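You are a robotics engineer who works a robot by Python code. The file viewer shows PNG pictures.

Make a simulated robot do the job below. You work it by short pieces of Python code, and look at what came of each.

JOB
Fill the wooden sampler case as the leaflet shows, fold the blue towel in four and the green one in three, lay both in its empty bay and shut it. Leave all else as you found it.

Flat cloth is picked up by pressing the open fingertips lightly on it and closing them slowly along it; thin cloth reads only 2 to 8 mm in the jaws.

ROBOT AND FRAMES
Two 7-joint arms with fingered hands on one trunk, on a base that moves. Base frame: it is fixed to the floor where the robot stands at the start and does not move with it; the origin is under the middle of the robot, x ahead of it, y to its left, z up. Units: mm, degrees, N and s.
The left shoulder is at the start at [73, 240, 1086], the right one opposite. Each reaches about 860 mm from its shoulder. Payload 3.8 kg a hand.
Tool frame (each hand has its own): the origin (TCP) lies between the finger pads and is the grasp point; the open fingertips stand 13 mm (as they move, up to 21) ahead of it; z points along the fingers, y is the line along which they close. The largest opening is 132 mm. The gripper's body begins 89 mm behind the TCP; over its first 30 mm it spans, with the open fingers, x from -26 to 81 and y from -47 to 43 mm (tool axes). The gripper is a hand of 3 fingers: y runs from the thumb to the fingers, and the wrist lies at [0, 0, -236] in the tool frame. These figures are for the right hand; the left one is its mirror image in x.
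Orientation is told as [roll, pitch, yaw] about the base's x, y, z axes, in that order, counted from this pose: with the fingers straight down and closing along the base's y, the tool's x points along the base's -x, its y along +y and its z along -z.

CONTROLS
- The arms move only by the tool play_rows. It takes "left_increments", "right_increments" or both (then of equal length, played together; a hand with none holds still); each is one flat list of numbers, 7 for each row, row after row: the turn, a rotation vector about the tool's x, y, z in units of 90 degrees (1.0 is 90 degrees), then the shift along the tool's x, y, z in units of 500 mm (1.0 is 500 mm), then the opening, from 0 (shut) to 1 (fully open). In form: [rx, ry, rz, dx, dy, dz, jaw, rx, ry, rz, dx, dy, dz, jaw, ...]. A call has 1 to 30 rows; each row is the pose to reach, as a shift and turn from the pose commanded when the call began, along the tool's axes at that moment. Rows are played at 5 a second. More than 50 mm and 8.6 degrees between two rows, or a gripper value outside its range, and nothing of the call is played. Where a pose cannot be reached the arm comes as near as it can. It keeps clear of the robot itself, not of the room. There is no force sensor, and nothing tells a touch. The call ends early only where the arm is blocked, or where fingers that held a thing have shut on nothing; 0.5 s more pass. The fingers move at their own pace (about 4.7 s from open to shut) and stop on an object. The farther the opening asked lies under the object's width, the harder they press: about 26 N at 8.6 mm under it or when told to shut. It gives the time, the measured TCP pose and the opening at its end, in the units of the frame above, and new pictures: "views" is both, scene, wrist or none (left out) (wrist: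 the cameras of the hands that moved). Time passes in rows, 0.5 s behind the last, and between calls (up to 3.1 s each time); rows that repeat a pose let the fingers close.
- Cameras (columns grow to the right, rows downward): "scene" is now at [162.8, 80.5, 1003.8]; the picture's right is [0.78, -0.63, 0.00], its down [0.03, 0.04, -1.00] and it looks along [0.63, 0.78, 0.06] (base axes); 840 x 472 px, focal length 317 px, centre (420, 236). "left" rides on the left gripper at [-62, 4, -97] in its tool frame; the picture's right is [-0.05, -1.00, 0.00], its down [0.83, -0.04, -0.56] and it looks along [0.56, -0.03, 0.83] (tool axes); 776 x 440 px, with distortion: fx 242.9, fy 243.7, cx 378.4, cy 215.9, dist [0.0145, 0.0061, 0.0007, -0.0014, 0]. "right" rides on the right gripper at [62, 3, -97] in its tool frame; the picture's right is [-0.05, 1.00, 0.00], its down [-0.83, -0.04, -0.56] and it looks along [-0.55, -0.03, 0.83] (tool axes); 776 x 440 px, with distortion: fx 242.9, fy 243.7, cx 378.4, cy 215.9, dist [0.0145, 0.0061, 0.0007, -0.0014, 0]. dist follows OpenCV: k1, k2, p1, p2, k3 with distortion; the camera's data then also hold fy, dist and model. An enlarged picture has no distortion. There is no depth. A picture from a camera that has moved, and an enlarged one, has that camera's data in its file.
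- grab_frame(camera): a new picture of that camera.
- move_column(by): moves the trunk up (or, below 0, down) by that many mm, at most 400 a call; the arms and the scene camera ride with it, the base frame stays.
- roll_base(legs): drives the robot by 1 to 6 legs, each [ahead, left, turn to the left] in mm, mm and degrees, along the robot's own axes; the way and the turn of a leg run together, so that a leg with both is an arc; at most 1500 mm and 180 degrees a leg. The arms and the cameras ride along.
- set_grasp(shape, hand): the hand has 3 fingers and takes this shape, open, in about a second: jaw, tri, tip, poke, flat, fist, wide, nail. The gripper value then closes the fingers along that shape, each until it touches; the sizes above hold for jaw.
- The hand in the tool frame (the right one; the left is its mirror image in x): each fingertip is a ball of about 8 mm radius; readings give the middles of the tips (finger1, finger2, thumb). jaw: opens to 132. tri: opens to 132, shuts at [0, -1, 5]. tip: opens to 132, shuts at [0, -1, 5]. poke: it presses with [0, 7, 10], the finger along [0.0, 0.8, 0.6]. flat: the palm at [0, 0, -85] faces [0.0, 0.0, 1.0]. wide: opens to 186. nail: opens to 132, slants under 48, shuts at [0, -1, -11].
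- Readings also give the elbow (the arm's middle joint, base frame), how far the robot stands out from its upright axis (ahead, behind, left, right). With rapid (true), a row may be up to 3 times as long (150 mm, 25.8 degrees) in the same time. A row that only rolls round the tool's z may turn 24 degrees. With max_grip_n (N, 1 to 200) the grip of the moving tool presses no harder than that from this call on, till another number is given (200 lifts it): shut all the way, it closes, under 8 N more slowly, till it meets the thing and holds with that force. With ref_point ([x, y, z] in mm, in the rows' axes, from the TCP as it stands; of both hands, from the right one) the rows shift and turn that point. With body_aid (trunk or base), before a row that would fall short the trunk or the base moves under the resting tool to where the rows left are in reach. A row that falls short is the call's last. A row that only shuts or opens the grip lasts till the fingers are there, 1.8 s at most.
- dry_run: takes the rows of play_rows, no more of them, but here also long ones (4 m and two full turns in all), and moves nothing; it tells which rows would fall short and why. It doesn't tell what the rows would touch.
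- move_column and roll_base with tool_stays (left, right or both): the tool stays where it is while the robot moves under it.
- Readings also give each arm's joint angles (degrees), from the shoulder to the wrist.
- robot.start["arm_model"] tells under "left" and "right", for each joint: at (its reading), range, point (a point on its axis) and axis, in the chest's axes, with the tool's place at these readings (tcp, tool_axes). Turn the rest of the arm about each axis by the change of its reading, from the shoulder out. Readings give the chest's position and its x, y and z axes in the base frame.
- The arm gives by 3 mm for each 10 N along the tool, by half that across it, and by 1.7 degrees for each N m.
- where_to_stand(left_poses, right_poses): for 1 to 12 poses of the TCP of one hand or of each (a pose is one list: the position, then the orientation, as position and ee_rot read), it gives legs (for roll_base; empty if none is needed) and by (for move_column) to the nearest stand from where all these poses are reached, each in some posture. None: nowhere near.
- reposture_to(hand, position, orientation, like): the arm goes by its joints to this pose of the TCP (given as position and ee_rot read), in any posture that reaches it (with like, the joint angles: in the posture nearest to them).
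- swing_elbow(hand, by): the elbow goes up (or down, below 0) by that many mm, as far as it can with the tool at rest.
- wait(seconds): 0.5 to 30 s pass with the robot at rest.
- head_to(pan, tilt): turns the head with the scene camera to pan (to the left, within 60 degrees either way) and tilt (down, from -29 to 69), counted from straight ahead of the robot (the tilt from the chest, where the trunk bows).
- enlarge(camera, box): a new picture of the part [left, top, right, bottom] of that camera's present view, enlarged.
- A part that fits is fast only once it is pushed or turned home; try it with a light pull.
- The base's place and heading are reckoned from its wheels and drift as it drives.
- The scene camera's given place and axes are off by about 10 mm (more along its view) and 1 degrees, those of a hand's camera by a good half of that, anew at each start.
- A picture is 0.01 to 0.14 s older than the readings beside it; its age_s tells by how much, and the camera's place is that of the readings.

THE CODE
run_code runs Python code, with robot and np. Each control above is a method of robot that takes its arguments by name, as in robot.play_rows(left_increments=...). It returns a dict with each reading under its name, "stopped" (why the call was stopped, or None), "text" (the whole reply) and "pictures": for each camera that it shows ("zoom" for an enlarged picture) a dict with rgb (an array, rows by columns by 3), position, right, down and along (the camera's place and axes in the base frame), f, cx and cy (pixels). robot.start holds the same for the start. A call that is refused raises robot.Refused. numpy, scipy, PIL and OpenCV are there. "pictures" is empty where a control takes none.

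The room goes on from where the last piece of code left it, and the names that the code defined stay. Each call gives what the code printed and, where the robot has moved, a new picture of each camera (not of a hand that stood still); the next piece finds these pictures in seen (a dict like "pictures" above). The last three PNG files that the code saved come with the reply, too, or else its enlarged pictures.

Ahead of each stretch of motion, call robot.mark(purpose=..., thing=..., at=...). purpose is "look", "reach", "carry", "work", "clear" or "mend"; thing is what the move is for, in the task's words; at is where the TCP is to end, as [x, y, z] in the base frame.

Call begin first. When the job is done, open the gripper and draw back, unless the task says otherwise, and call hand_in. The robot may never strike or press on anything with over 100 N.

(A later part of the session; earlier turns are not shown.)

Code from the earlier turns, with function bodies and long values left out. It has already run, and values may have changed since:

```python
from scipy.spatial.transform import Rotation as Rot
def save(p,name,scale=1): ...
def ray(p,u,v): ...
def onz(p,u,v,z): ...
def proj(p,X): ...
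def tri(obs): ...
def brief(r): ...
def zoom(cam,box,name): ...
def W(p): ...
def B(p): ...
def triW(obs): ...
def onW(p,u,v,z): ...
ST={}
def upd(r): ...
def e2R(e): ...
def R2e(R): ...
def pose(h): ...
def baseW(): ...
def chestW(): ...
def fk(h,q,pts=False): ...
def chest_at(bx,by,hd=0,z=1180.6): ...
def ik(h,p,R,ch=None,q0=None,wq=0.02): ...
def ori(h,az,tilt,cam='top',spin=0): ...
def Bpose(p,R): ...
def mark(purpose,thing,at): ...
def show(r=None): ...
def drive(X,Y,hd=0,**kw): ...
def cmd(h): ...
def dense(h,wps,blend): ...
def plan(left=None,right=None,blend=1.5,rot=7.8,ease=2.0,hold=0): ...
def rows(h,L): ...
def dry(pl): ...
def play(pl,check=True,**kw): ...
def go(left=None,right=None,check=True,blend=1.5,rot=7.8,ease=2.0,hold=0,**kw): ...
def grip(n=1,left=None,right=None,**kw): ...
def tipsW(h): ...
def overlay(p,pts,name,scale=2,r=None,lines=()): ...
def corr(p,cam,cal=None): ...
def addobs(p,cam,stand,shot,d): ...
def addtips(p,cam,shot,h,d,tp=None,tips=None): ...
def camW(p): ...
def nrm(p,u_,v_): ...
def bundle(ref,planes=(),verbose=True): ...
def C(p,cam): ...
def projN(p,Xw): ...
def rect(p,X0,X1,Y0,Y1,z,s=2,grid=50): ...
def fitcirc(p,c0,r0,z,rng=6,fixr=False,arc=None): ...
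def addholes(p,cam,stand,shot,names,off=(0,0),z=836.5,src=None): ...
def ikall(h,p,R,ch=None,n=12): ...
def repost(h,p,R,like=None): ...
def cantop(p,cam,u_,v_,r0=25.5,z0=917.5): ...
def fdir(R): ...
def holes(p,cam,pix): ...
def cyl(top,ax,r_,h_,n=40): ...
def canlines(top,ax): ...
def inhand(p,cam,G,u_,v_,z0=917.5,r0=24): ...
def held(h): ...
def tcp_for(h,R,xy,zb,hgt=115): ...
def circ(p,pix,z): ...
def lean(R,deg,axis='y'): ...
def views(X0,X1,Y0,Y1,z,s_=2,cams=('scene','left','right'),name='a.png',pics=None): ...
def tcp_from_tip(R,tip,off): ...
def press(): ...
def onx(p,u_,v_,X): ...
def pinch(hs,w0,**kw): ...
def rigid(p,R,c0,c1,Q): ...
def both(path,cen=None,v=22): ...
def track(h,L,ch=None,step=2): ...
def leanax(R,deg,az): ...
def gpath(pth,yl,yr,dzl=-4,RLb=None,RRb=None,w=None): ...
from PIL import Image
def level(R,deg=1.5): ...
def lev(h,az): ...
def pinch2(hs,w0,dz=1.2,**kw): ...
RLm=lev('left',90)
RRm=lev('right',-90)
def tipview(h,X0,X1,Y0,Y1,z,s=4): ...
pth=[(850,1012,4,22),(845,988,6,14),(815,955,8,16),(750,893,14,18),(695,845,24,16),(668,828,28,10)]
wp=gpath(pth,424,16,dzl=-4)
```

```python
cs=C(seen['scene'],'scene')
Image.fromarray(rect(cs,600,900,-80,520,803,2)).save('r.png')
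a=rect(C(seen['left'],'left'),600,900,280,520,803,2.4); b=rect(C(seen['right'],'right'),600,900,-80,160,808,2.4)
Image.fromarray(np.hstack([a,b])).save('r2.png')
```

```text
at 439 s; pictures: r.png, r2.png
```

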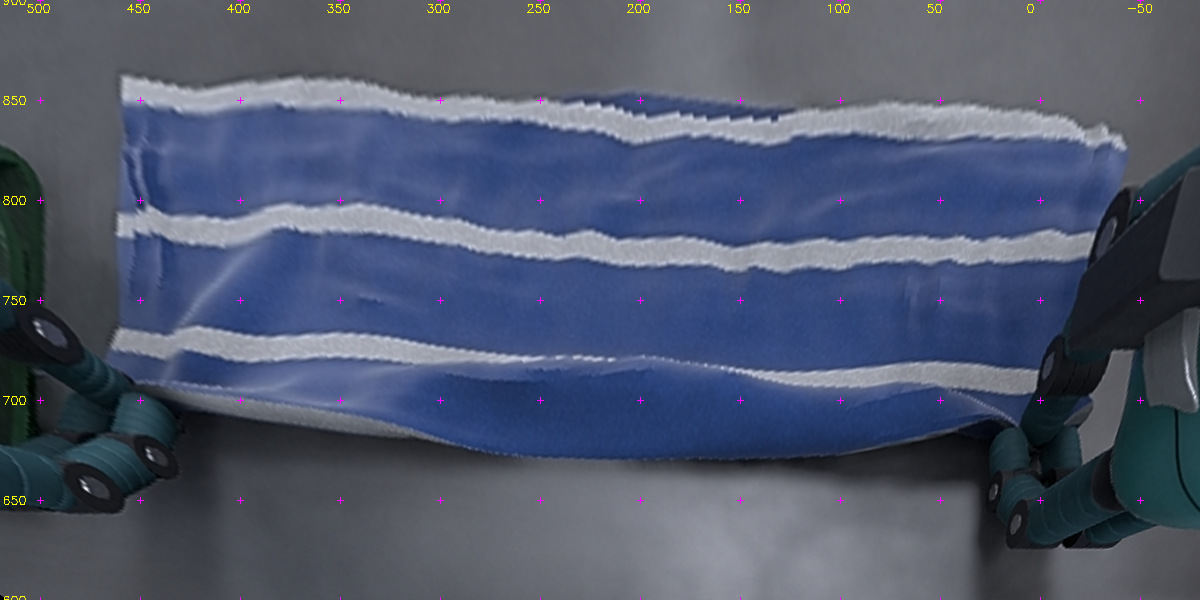

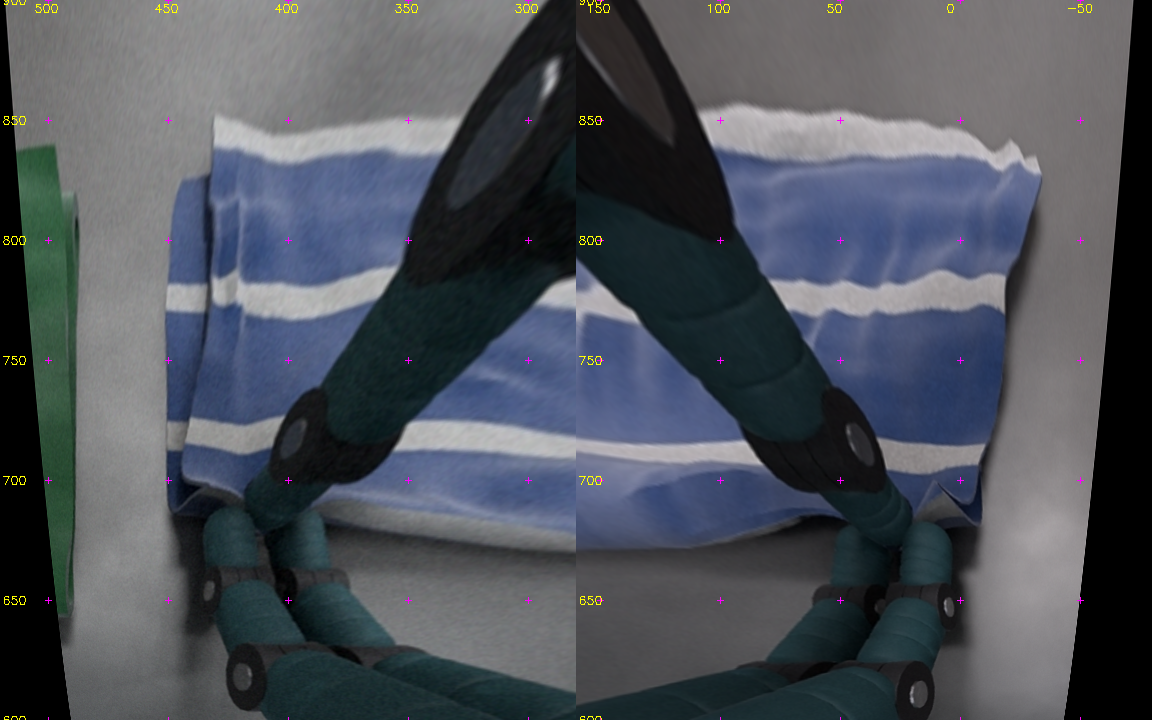

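```python
mark('clear','blue towel',[650,424,880])
r=go(**gpath([(661,828,28,6)],424,16,dzl=-4),ease=1)
grip(2,left=24,right=24)
r=go(**gpath([(650,846,24,10),(660,885,10,20)],424,16,dzl=-4,w=36))
```

```text
3 rows: every row is in reach
left [661.4 424.  823.5] z [0.47, 0.0, -0.88] y [-0.88, -0.0, -0.47] w 0.0 q [64, 88, -92, 135, -150, 53, 89] elb [ 439.6  645.7 1198.9]
right [660.8  16.3 828.4] z [0.46, 0.0, -0.89] y [-0.89, -0.0, -0.46] w 4.0 q [85, 44, -100, 128, 39, -78, -66] elb [ 602.4 -254.6 1155.9]
base [283.6 105.6  -0.9] chest [ 268.1  109.7 1181.1] t 440.1
{'left': (25.4, [[-12.2, 20.3, 5.1], [11.7, 21.1, 4.7], [0.1, -21.6, 3.5]]), 'right': (25.4, [[12.4, 20.5, 6.1], [-12.1, 19.5, 4.4], [-0.3, -21.7, 3.8]])}
7 rows: every row is in reach
left [660.1 423.3 880.7] z [0.18, 0.0, -0.98] y [-0.98, 0.0, -0.18] w 36.6 q [79, 89, -90, 128, -106, 61, 62] elb [ 451.   636.7 1239. ]
right [659.7  16.5 885.5] z [0.18, 0.0, -0.98] y [-0.98, -0.0, -0.18] w 37.0 q [93, 49, -91, 122, 73, -73, -85] elb [ 598.5 -266.7 1213.1]
base [283.6 105.6  -0.9] chest [ 268.1  109.7 1181.1] t 443.3
at 443 s; pictures: scene, right, left
```

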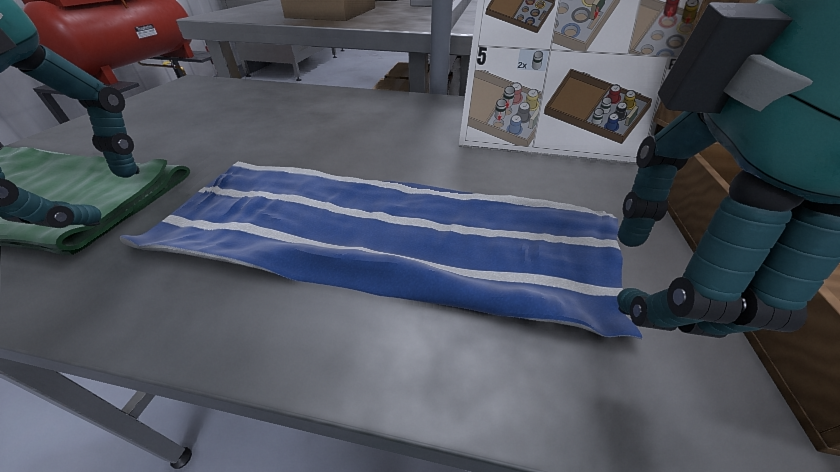

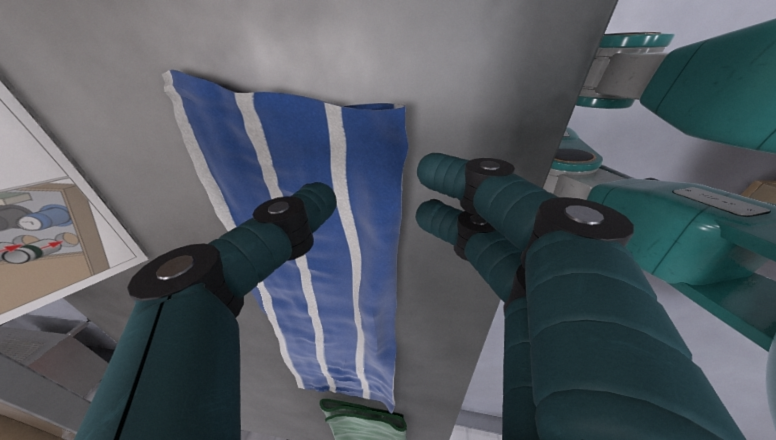

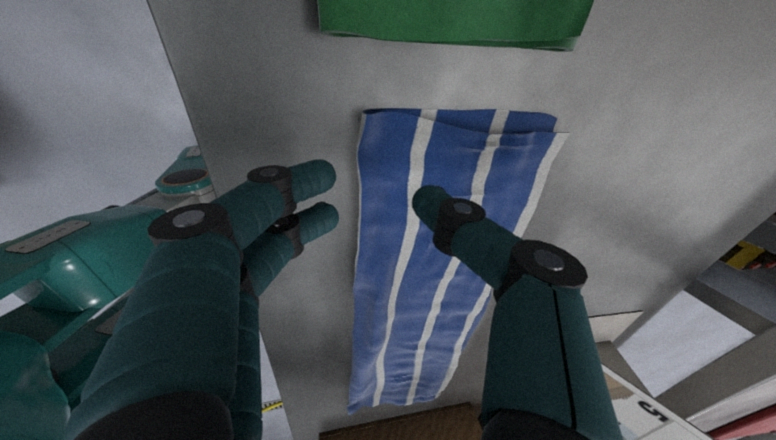

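```python
cs=C(seen['scene'],'scene')
Image.fromarray(rect(cs,600,900,-80,520,805,2)).save('r.png')
a=rect(C(seen['left'],'left'),600,900,280,520,803,2.4); b=rect(C(seen['right'],'right'),600,900,-80,160,808,2.4)
Image.fromarray(np.hstack([a,b])).save('r2.png')
```

```text
at 443 s; pictures: r.png, r2.png
```

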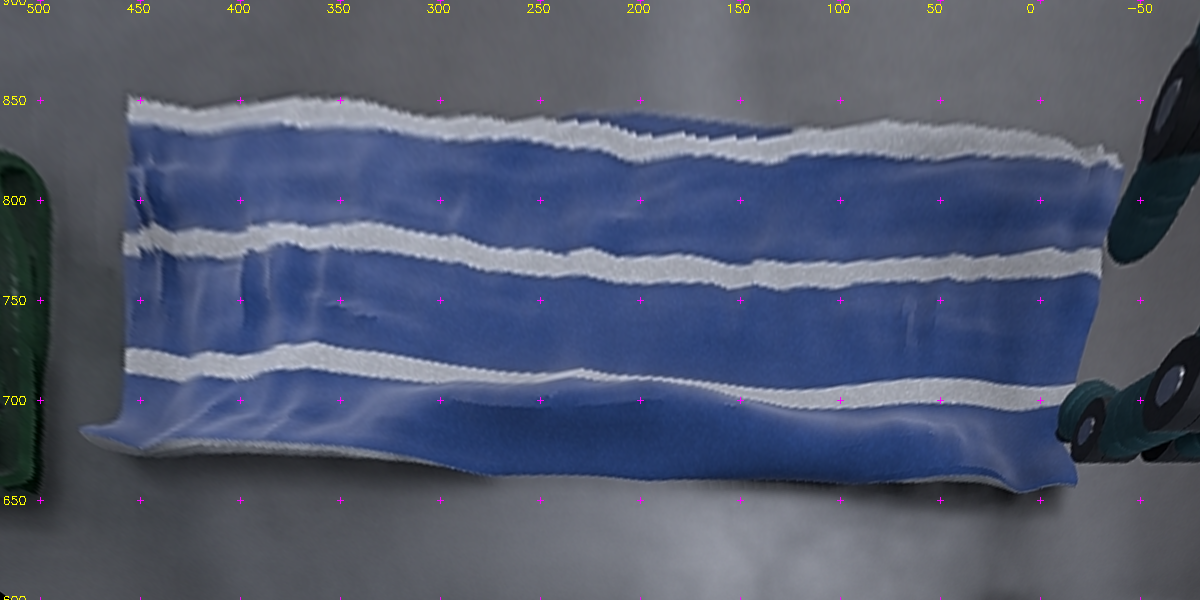

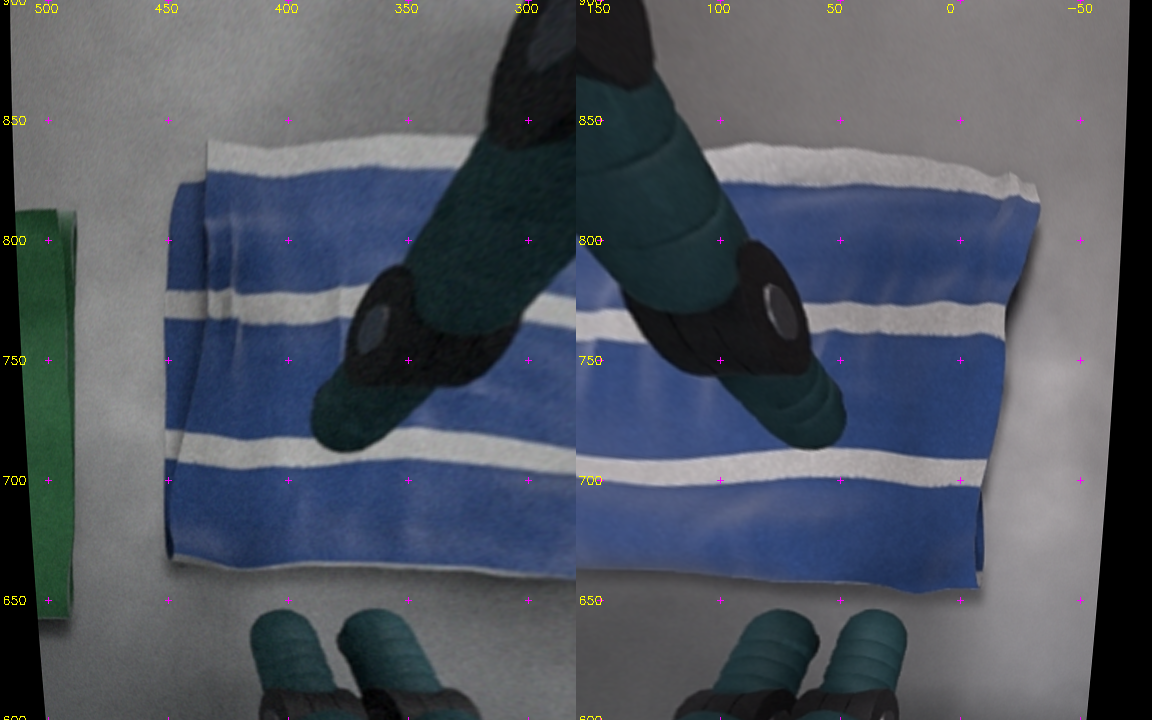

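```python
cr=C(seen['right'],'right'); p0,R0=pose('right')
def toolpt(u,v,xp):
    a=onW(cr,u,v,700); b=onW(cr,u,v,900); a=R0.T@(a-p0); b=R0.T@(b-p0); t=(xp-a[0])/(b[0]-a[0]); return np.round(a+t*(b-a),1)
for nm,pts in dict(closed=[(514,210,23),(437,167,22),(230,251,11),(328,205,10)],open37=[(584,215,23),(489,166,22),(175,267,11),(278,207,10)]).items():
    print(nm,[toolpt(*q).tolist() for q in pts])
```

```text
closed [[23.0, 33.0, -44.9], [22.0, 21.3, -16.9], [11.0, -38.9, -41.0], [10.0, -16.3, -17.4]]
open37 [[23.0, 45.8, -47.9], [22.0, 37.3, -18.3], [11.0, -50.4, -46.3], [10.0, -34.4, -17.2]]
at 443 s; pictures: none, as the robot has not moved
```

```python
RL2=lev('left',0); RR2=lev('right',180)
mark('reach','blue towel',[810,204,814])
r=go(left=[([740,350,890],ori('left',50,0),44,28),([808,230,865],ori('left',8,0),44,25),([809,205,845],RL2,44,15)],
     right=[([665,110,895],ori('right',-135,0),44,28),([678,200,872],ori('right',-172,0),44,25),([679,225,852],RR2,44,15)])
```

```text
16 rows: every row is in reach
left [808.8 204.9 844.2] z [0.17, 0.02, -0.98] y [-0.98, 0.01, -0.17] w 43.6 q [90, 37, -89, 75, -88, 73, -33] elb [ 630.3  420.1 1172.2]
right [678.3 225.3 852. ] z [0.17, 0.02, -0.98] y [-0.98, 0.0, -0.17] w 43.9 q [94, 11, -85, 78, 86, -76, -5] elb [ 622.8  -66.8 1153.1]
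base [283.6 105.6  -0.9] chest [ 268.9  109.5 1180.4] t 446.8
at 447 s; pictures: scene, right, left
```

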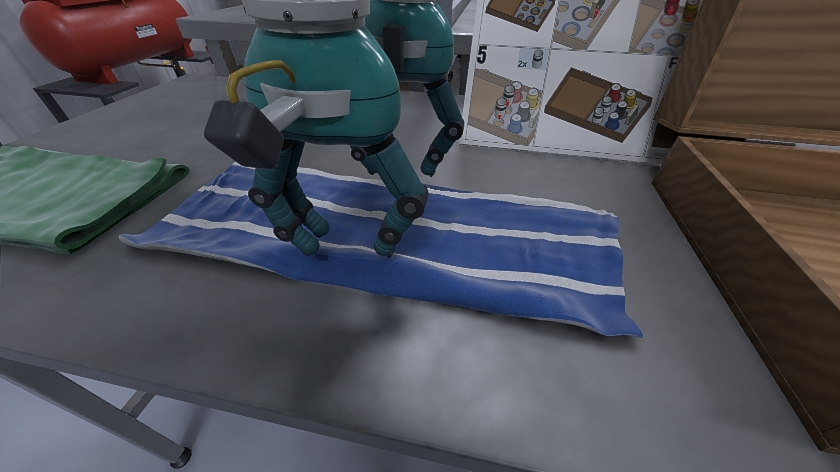

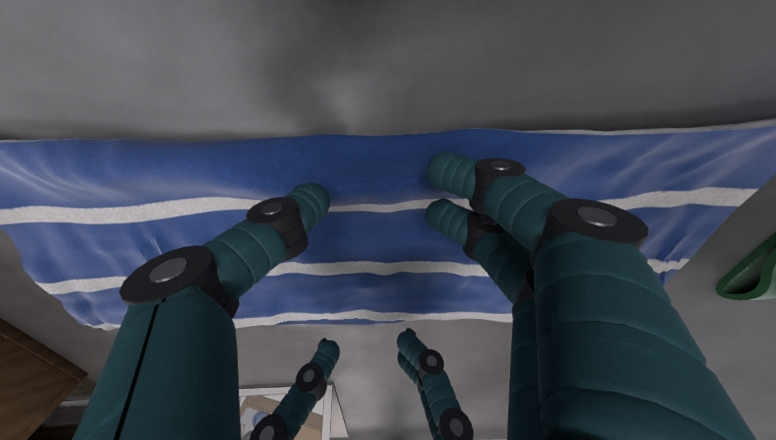

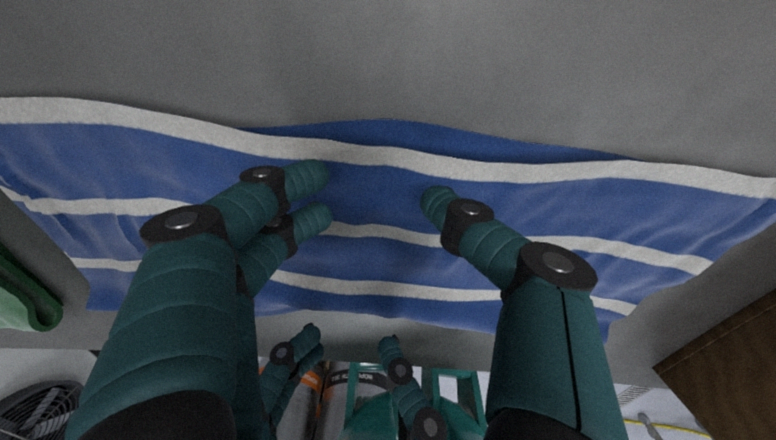

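```python
R0=np.diag([-1.,1,-1]); show()
cs=C(seen['scene'],'scene')
a=tipview('left',740,880,120,290,803); b=tipview('right',620,760,140,310,809)
Image.fromarray(np.hstack([a,b])).save('r.png')
overlay(cs,tipsW('left')+tipsW('right'),'o.png',2)
```

```text
left [808.8 204.9 844.2] z [-0.0, 0.02, -1.0] y [0.0, 1.0, 0.02] w 43.6 q [90, 37, -89, 75, -88, 73, -33] elb [ 630.3  420.1 1172.2]
right [678.3 225.3 852. ] z [-0.0, 0.02, -1.0] y [0.0, 1.0, 0.02] w 43.9 q [94, 11, -85, 78, 86, -76, -5] elb [ 622.8  -66.8 1153.1]
base [283.6 105.6  -0.9] chest [ 268.9  109.5 1180.4] t 446.8
at 447 s; pictures: r.png, o.png
```

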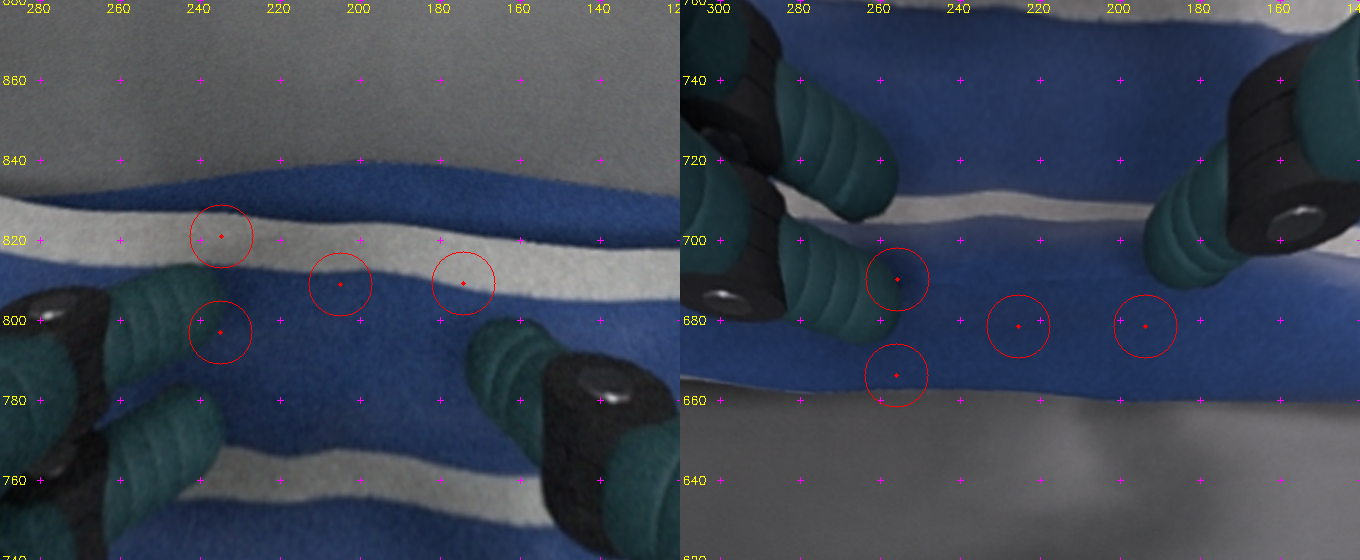

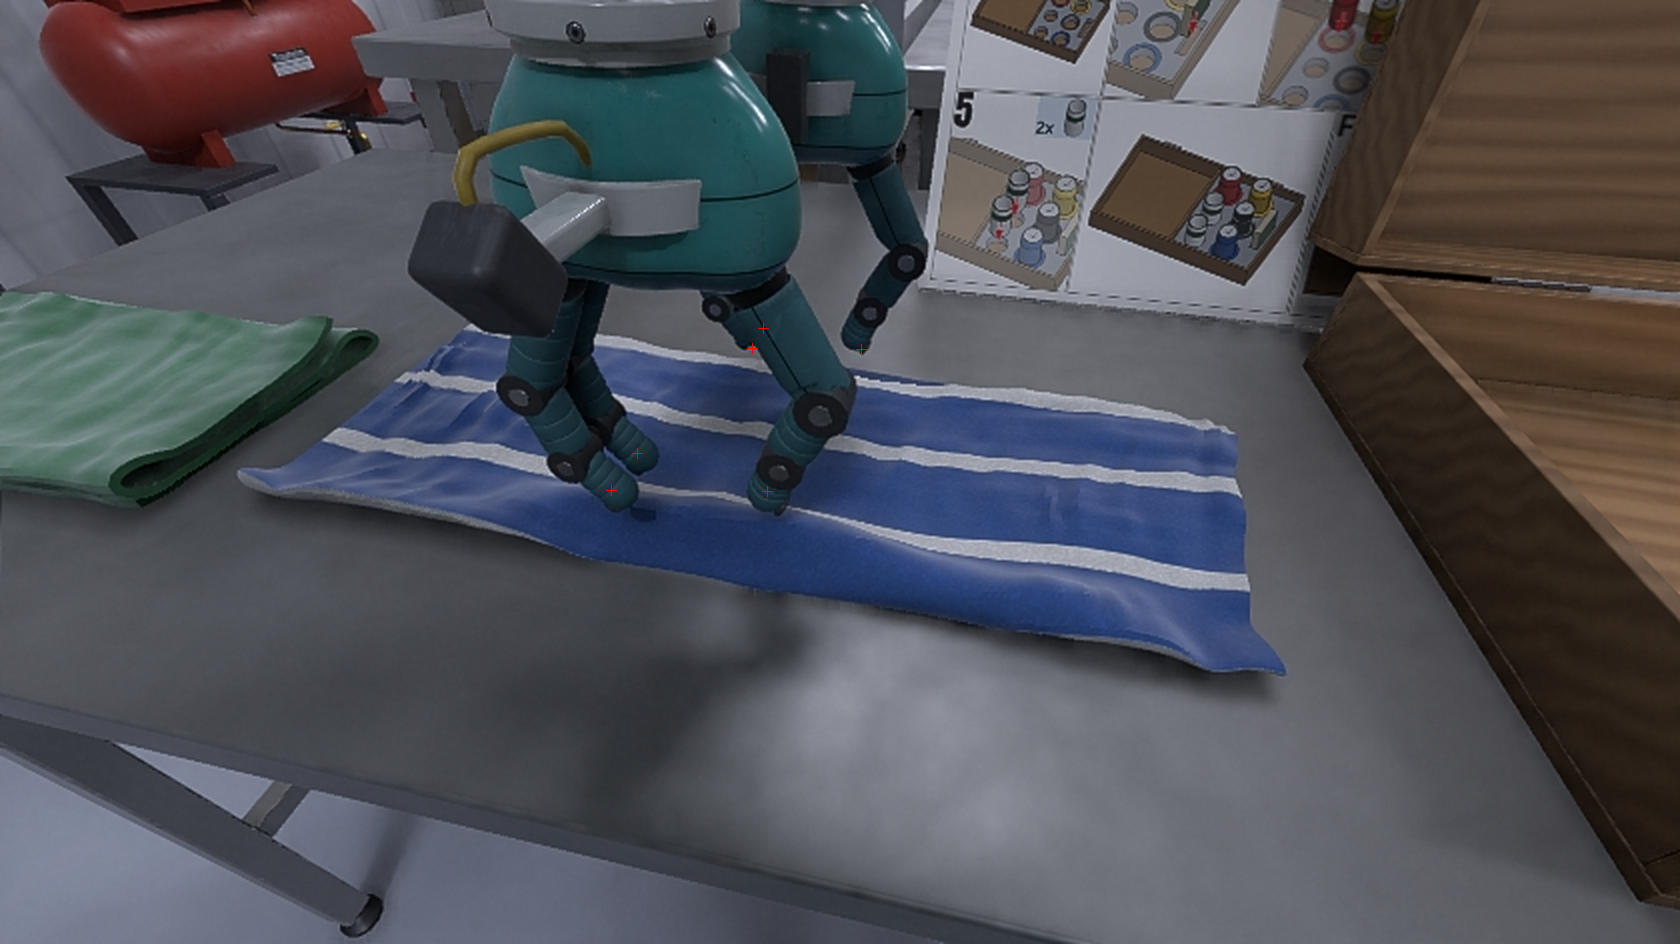

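```python
RL2=lean(lev('left',0),2); RR2=lean(lev('right',180),-2)
print(RL2[:,2].round(3).tolist(),RR2[:,2].round(3).tolist())
r=go(left=[([799,205,828],RL2,46,9),([799,205,811.3],RL2,46,4)],right=[([677,224,834],RR2,46,9),([677,224,816.5],RR2,46,4)],hold=1); print(press()); print(tipsW('left'),tipsW('right'))
```

```text
[-0.035, 0.026, -0.999] [0.035, 0.026, -0.999]
10 rows: every row is in reach
left [798.7 204.4 813. ] z [-0.03, 0.02, -1.0] y [0.0, 1.0, 0.02] w 44.6 q [87, 36, -90, 73, -89, 72, -34] elb [ 628.3  416.5 1152.9]
right [676.3 224.6 818.8] z [0.03, 0.02, -1.0] y [-0.0, 1.0, 0.02] w 46.5 q [92, 10, -88, 78, 82, -73, -3] elb [ 619.5  -62.9 1139.1]
base [283.6 105.6  -0.9] chest [ 268.2  109.7 1180.4] t 449.3
{'left': [-0.3, -0.6, 1.7], 'right': [-0.7, 0.6, 2.3]}
[array([810.5, 235.4, 808.5]), array([786.4, 235.4, 808.9]), array([799.1, 173.5, 808. ])] [array([664.3, 256. , 813.8]), array([688. , 255.5, 814.8]), array([676.7, 192.8, 814.4])]
at 449 s; pictures: scene, right, left
```

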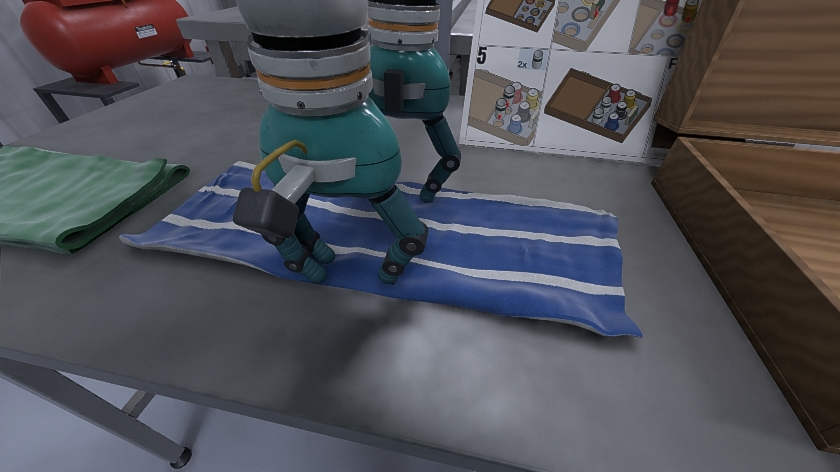

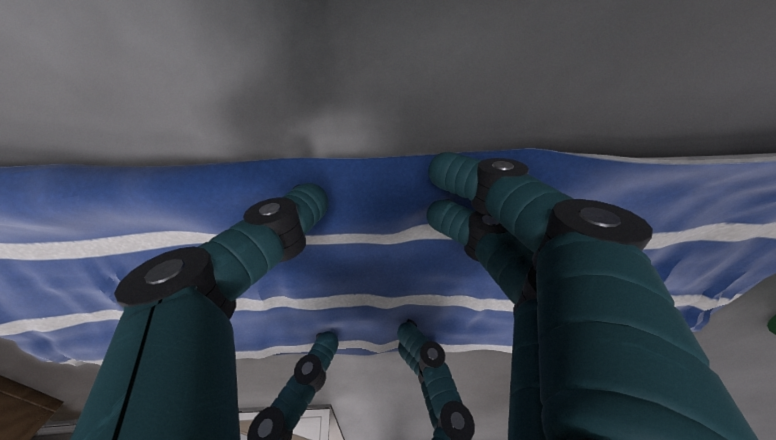

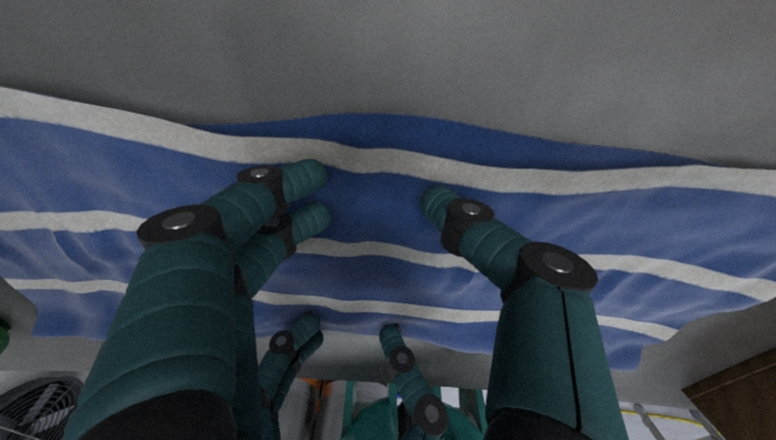

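```python
mark('work','blue towel',[799,205,870])
pinch2(['left','right'],46,dz=0.8)
r=go(left=[([799,206,865],RL2,0,10)],right=[([677,223,870],RR2,0,10)])
print(ST['left_fingertips'],ST['right_fingertips'])
```

```text
left [798.9 204.9 811. ] z [-0.03, 0.02, -1.0] y [0.0, 1.0, 0.02] w 11.2 q [87, 35, -90, 73, -89, 72, -34] elb [ 628.9  415.4 1152.1]
right [676.4 224.3 817.7] z [0.03, 0.03, -1.0] y [0.0, 1.0, 0.03] w 11.6 q [91, 10, -88, 78, 82, -72, -3] elb [ 620.   -65.3 1138.1]
base [283.6 105.6  -0.9] chest [ 268.4  109.7 1180.4] t 453.0
{'left': [-0.1, -0.1, 0.5], 'right': [-0.6, 0.3, 2.0]} {'left': [[-11.5, 9.0, 3.3], [11.6, 11.8, 3.9], [0.2, -6.2, 0.3]], 'right': [[11.9, 9.0, 1.7], [-13.3, 8.0, 2.6], [-0.2, -7.2, -0.3]]}
8 rows: every row is in reach
left [799.4 205.8 864.6] z [-0.03, 0.02, -1.0] y [0.0, 1.0, 0.02] w 10.6 q [91, 39, -88, 78, -86, 76, -33] elb [ 629.3  425.3 1181.9]
right [676.7 223.2 870.1] z [0.03, 0.03, -1.0] y [-0.0, 1.0, 0.03] w 10.6 q [95, 13, -84, 82, 85, -77, -2] elb [ 625.7  -72.8 1167.1]
base [283.6 105.6  -0.9] chest [ 269.   109.8 1180.5] t 455.1
[[-11.5, 9.0, 3.3], [11.6, 11.8, 3.9], [0.2, -6.2, 0.3]] [[12.3, 7.2, 2.7], [-12.0, 7.2, 2.4], [0.7, -6.5, 0.1]]
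at 455 s; pictures: scene, right, left
```

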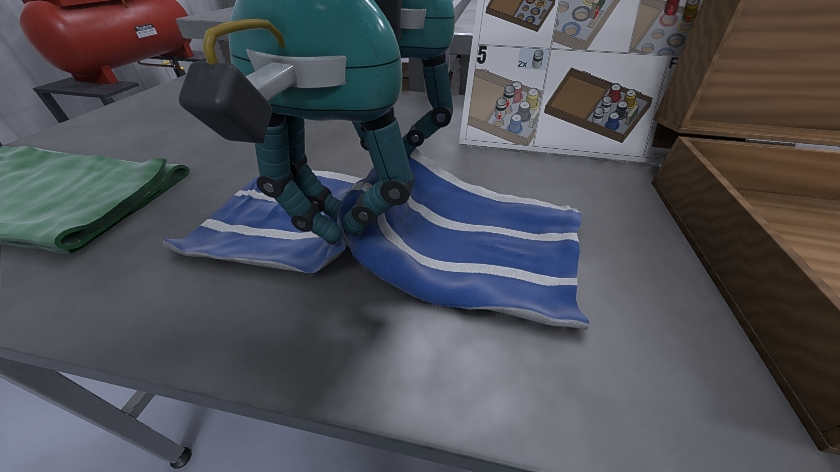

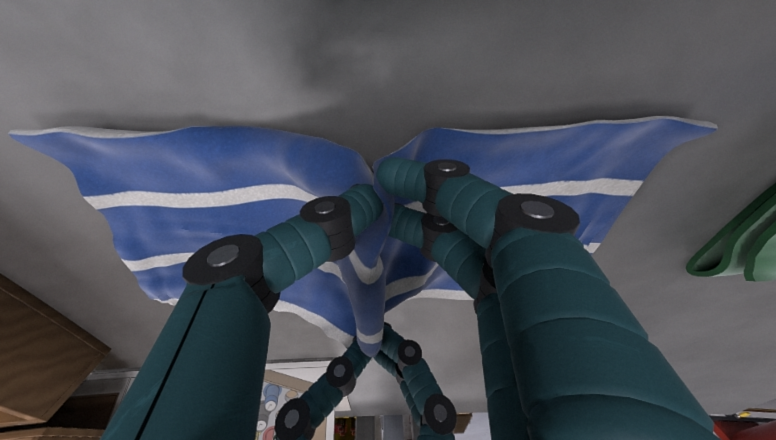

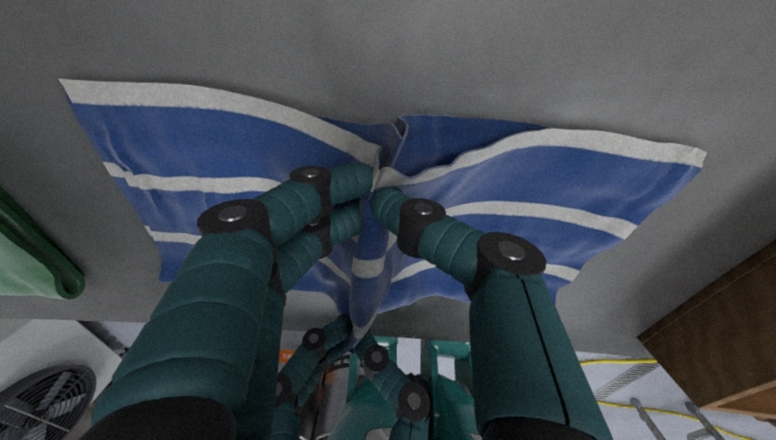

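```python
(pL,RLc),(pR,RRc)=cmd('left'),cmd('right'); c0=(pL+pR)/2; print(c0, pL-pR)
wl,wr=[],[]
for cen,ang,v in [([738,214,1000],0,26),([738,210,1075],3,26),([742,190,1110],30,26),([750,150,1130],62,26),([760,110,1138],90,26)]:
    Q=Rot.from_euler('z',ang,degrees=True).as_matrix()
    wl.append(rigid(pL,RLc,c0,np.array(cen,float),Q)+(None,v)); wr.append(rigid(pR,RRc,c0,np.array(cen,float),Q)+(None,v))
print(wl[-1][0],wr[-1][0])
mark('carry','blue towel',wl[-1][0])
r=go(left=wl,right=wr,rot=6.5)
```

```text
[738.  214.5 867.5] [122. -17.  -5.]
[ 768.5  171.  1135.5] [ 751.5   49.  1140.5]
24 rows: every row is in reach
left [ 768.7  170.  1135. ] z [-0.03, -0.04, -1.0] y [-1.0, -0.0, 0.03] w 8.6 q [119, 46, -85, 79, -62, 92, 59] elb [ 597.8  417.5 1342. ]
right [ 751.    50.  1139.8] z [-0.03, 0.04, -1.0] y [-1.0, -0.0, 0.03] w 10.2 q [109, 42, -67, 80, 107, -103, -116] elb [ 606.2 -203.9 1297. ]
base [283.6 105.6  -0.9] chest [ 268.9  109.7 1180.7] t 460.3
at 460 s; pictures: scene, right, left
```

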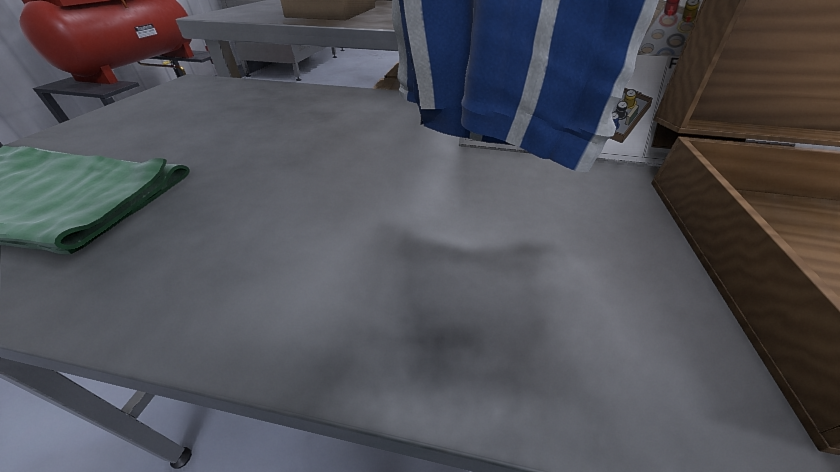

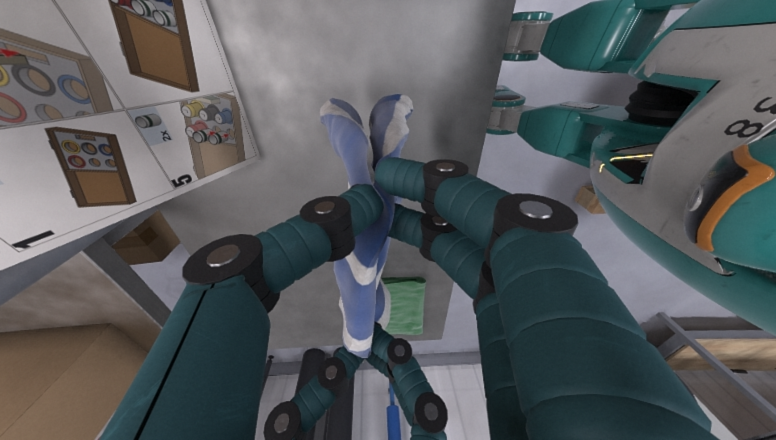

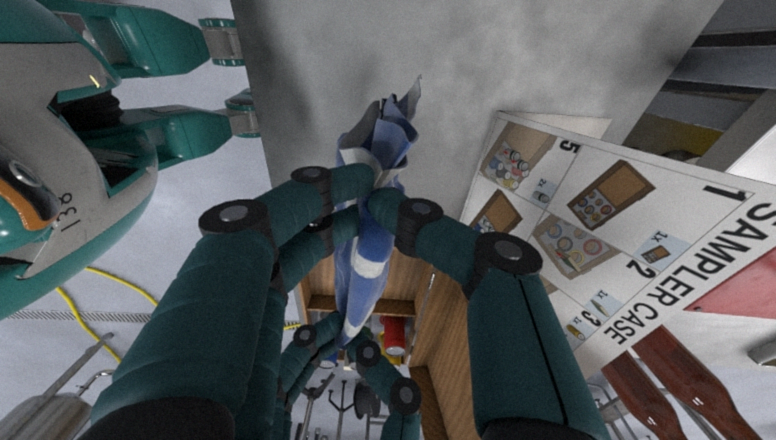

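```python
cs=C(seen['scene'],'scene')
for uv in [(577,170),(470,138),(421,124),(613,135)]: print(uv,[np.round(onx(cs,*uv,X),0) for X in (730,760,780)])
```

```text
(577, 170) [array([730.,  50., 904.]), array([760.,  40., 888.]), array([780.,  33., 878.])]
(470, 138) [array([730., 135., 922.]), array([760., 135., 909.]), array([780., 135., 900.])]
(421, 124) [array([730., 173., 930.]), array([760., 178., 917.]), array([780., 181., 909.])]
(613, 135) [array([730.,  36., 934.]), array([760.,  23., 922.]), array([780.,  15., 914.])]
at 460 s; pictures: none, as the robot has not moved
```

```python
mark('carry','blue towel',[768,-160,1135])
keep={h:cmd(h) for h in('left','right')}; b0=baseW().copy()
r=drive(278,-228,0); show(r)
r=upd(robot.head_to(pan=0,tilt=36))
```

```text
left [ 762.3 -178.1 1135.3] z [-0.03, -0.04, -1.0] y [-1.0, 0.0, 0.03] w 8.6 q [119, 46, -85, 79, -62, 92, 59] elb [ 592.1   69.5 1342. ]
right [ 744.1 -297.8 1140.1] z [-0.03, 0.03, -1.0] y [-1.0, 0.0, 0.03] w 10.2 q [109, 42, -67, 80, 107, -103, -116] elb [ 598.3 -552.  1297. ]
base [ 279.7 -240.    -1.3] chest [ 262.  -235.9 1180.6] t 464.1
at 465 s; pictures: scene, right, left
```

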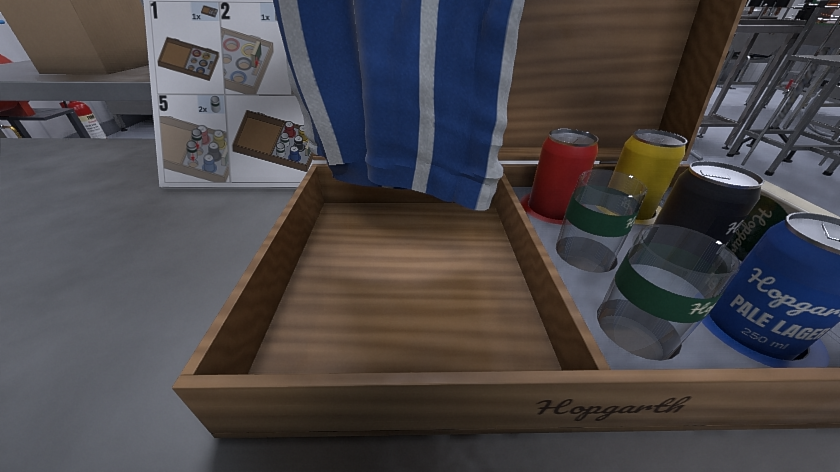

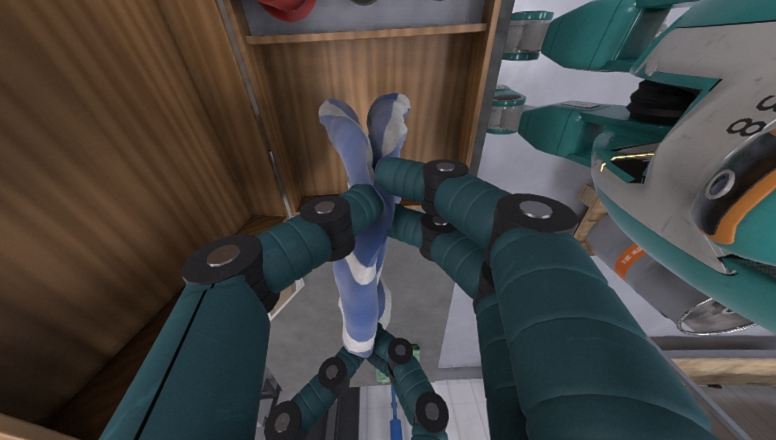

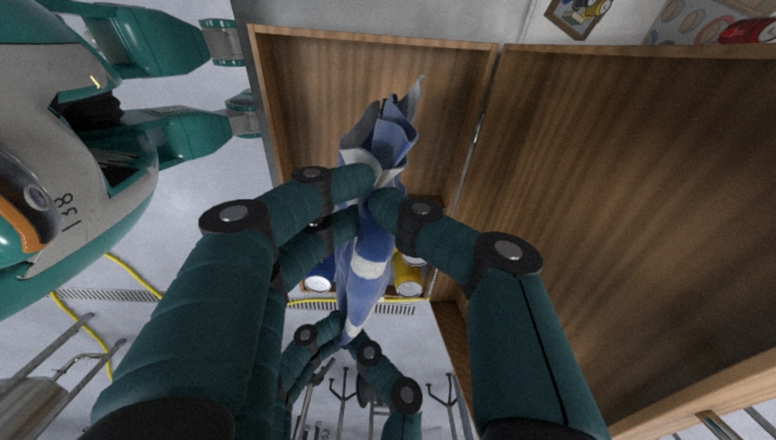

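```python
cs=C(seen['scene'],'scene'); cl=C(seen['left'],'left'); cr=C(seen['right'],'right')
print('scene rim: inner near-left',onW(cs,194,375,866),'inner far-left',onW(cs,318,167,866),'outer near-left',onW(cs,173,389,866),'div near',onW(cs,598,370,860),'div far',onW(cs,499,178,860))
print('floor far-left',onW(cs,324,203,809),'far-right',onW(cs,497,207,809))
print('left cam: inner near-left',onW(cl,256,33,864),'inner far-left',onW(cl,490,50,864))
print('right cam: div near',onW(cr,486,32,862),'div far',onW(cr,250,44,862))
for uv in [(490,209),(330,172),(360,184),(503,175)]: print(uv,[np.round(onx(cs,*uv,X),0) for X in (715,745,775)])
print('glass tops',onW(cs,683,250,913),onW(cs,628,247,913),onW(cs,613,180,913),onW(cs,581,178,913),'red',onW(cs,573,136,924),onW(cs,549,134,924))
z=zoom('scene',[260,60,560,229],'z1.png')
```

```text
scene rim: inner near-left [ 605.2 -113.2  866. ] inner far-left [ 898.5 -120.6  866. ] outer near-left [ 597.2 -106.1  866. ] div near [ 603.4 -352.9  860. ] div far [ 873.1 -358.1  860. ]
floor far-left [ 902.4 -118.4  809. ] far-right [ 885.3 -366.3  809. ]
left cam: inner near-left [ 608.2 -118.9  864. ] inner far-left [ 896.3 -124.1  864. ]
right cam: div near [ 603.6 -350.9  862. ] div far [ 889.5 -357.9  862. ]
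(490, 209) [array([ 715., -304.,  909.]), array([ 745., -313.,  890.]), array([ 775., -323.,  872.])]
(330, 172) [array([ 715., -182.,  942.]), array([ 745., -174.,  928.]), array([ 775., -167.,  914.])]
(360, 184) [array([ 715., -203.,  932.]), array([ 745., -198.,  917.]), array([ 775., -193.,  902.])]
(503, 175) [array([ 715., -310.,  938.]), array([ 745., -320.,  924.]), array([ 775., -330.,  910.])]
glass tops [ 653.2 -416.5  913. ] [ 657.3 -382.1  913. ] [ 756.2 -426.3  913. ] [ 760.9 -398.6  913. ] red [ 845.3 -425.1  924. ] [ 852.4 -400.4  924. ]
at 465 s; pictures: z1.png
```

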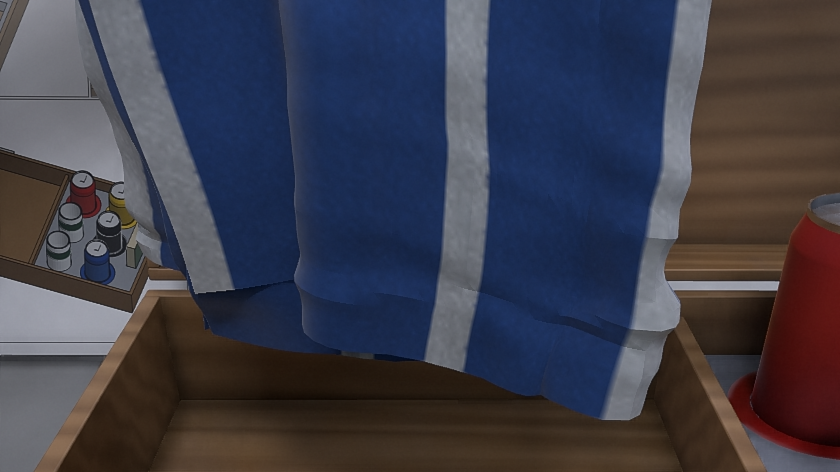

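```python
RLb=lean(ori('left',90,0),-2,'x'); RRb=lean(ori('right',-90,0),2,'x')
print(RLb[:,2].round(3).tolist(),RRb[:,2].round(3).tolist())
def bpath(pth,yl=-180,yr=-301,dx=3,w=None):
    return dict(left=[([X+dx,yl,z-4],lean(RLb,-t),w,v) for X,z,t,v in pth],right=[([X,yr,z],lean(RRb,-t),w,v) for X,z,t,v in pth])
pth=[(830,1135,8,22),(845,1090,14,16),(885,1068,20,14),(884,1050,20,10)]
mark('carry','blue towel',[887,-180,1046])
r=go(**bpath(pth))
```

```text
[0.0, -0.035, -0.999] [0.0, 0.035, -0.999]
14 rows: every row is in reach
left [ 887.2 -179.3 1046.1] z [0.34, -0.04, -0.94] y [-0.94, -0.0, -0.34] w 7.9 q [111, 41, -91, 75, -85, 70, 58] elb [ 613.7   56.3 1293.9]
right [ 883.8 -299.8 1050.3] z [0.34, 0.03, -0.94] y [-0.94, -0.0, -0.35] w 10.2 q [102, 37, -73, 73, 82, -81, -124] elb [ 613.1 -538.2 1247.2]
base [ 279.6 -240.3   -1.3] chest [ 262.  -237.  1180.5] t 468.5
at 468 s; pictures: scene, right, left
```

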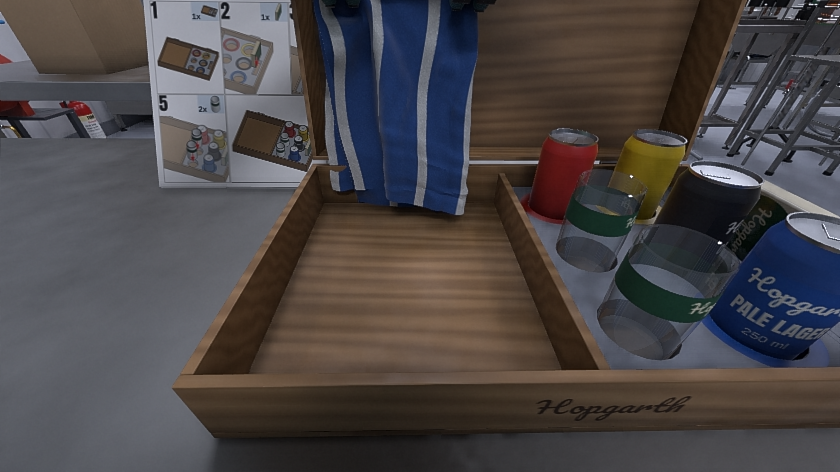

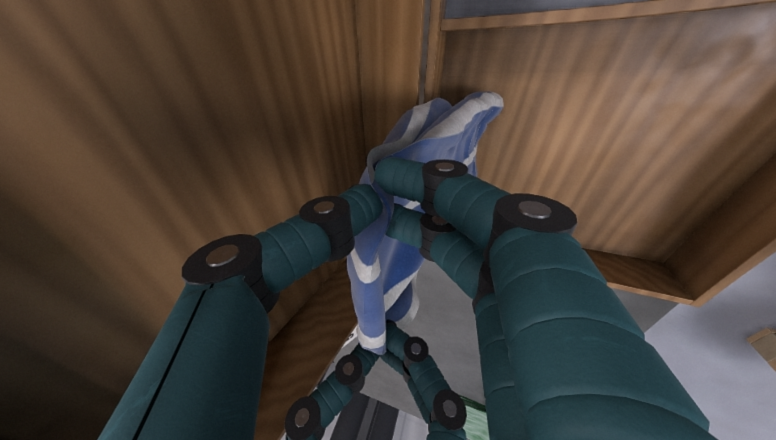

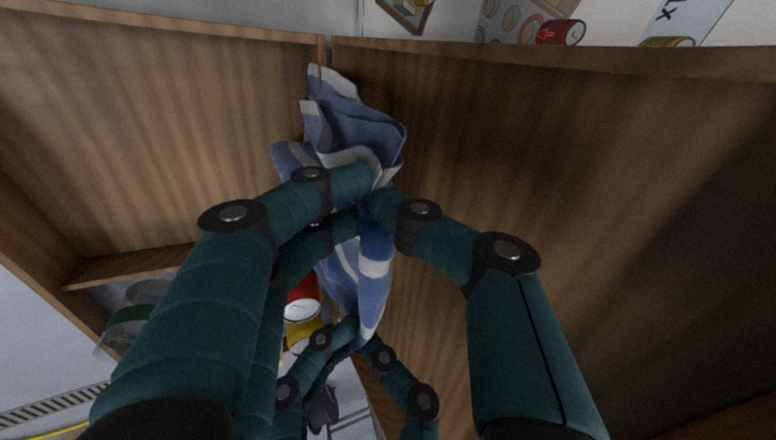

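```python
z=zoom('scene',[300,120,500,232],'z1.png'); z=zoom('left',[260,40,440,180],'z2.png')
```

```text
at 469 s; pictures: z1.png, z2.png
```

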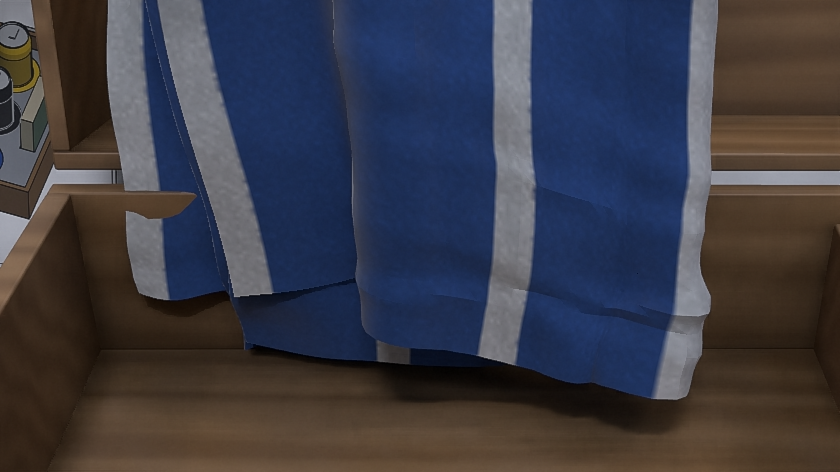

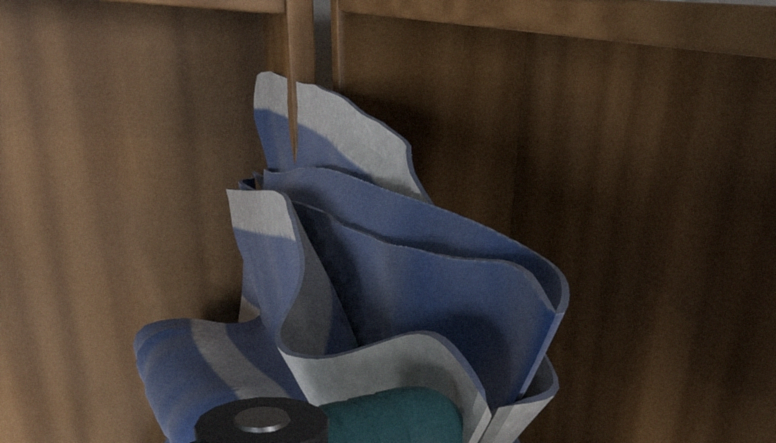

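```python
pth=[(866,1030,18,12),(800,975,12,16),(735,918,6,16),(682,872,2,14)]
mark('carry','blue towel',[685,-180,868])
r=go(**bpath(pth))
```

```text
21 rows: every row is in reach
left [ 684.7 -180.7  868.2] z [0.03, -0.04, -1.0] y [-1.0, 0.0, -0.03] w 7.9 q [100, 44, -100, 108, -91, 62, 85] elb [ 617.8   91.1 1232.9]
right [ 682.2 -300.8  872.5] z [0.04, 0.04, -1.0] y [-1.0, -0.0, -0.04] w 9.2 q [85, 42, -81, 107, 81, -78, -99] elb [ 598.9 -593.4 1162.8]
base [ 279.7 -240.3   -1.3] chest [ 261.9 -237.  1180.6] t 473.5
at 474 s; pictures: scene, right, left
```

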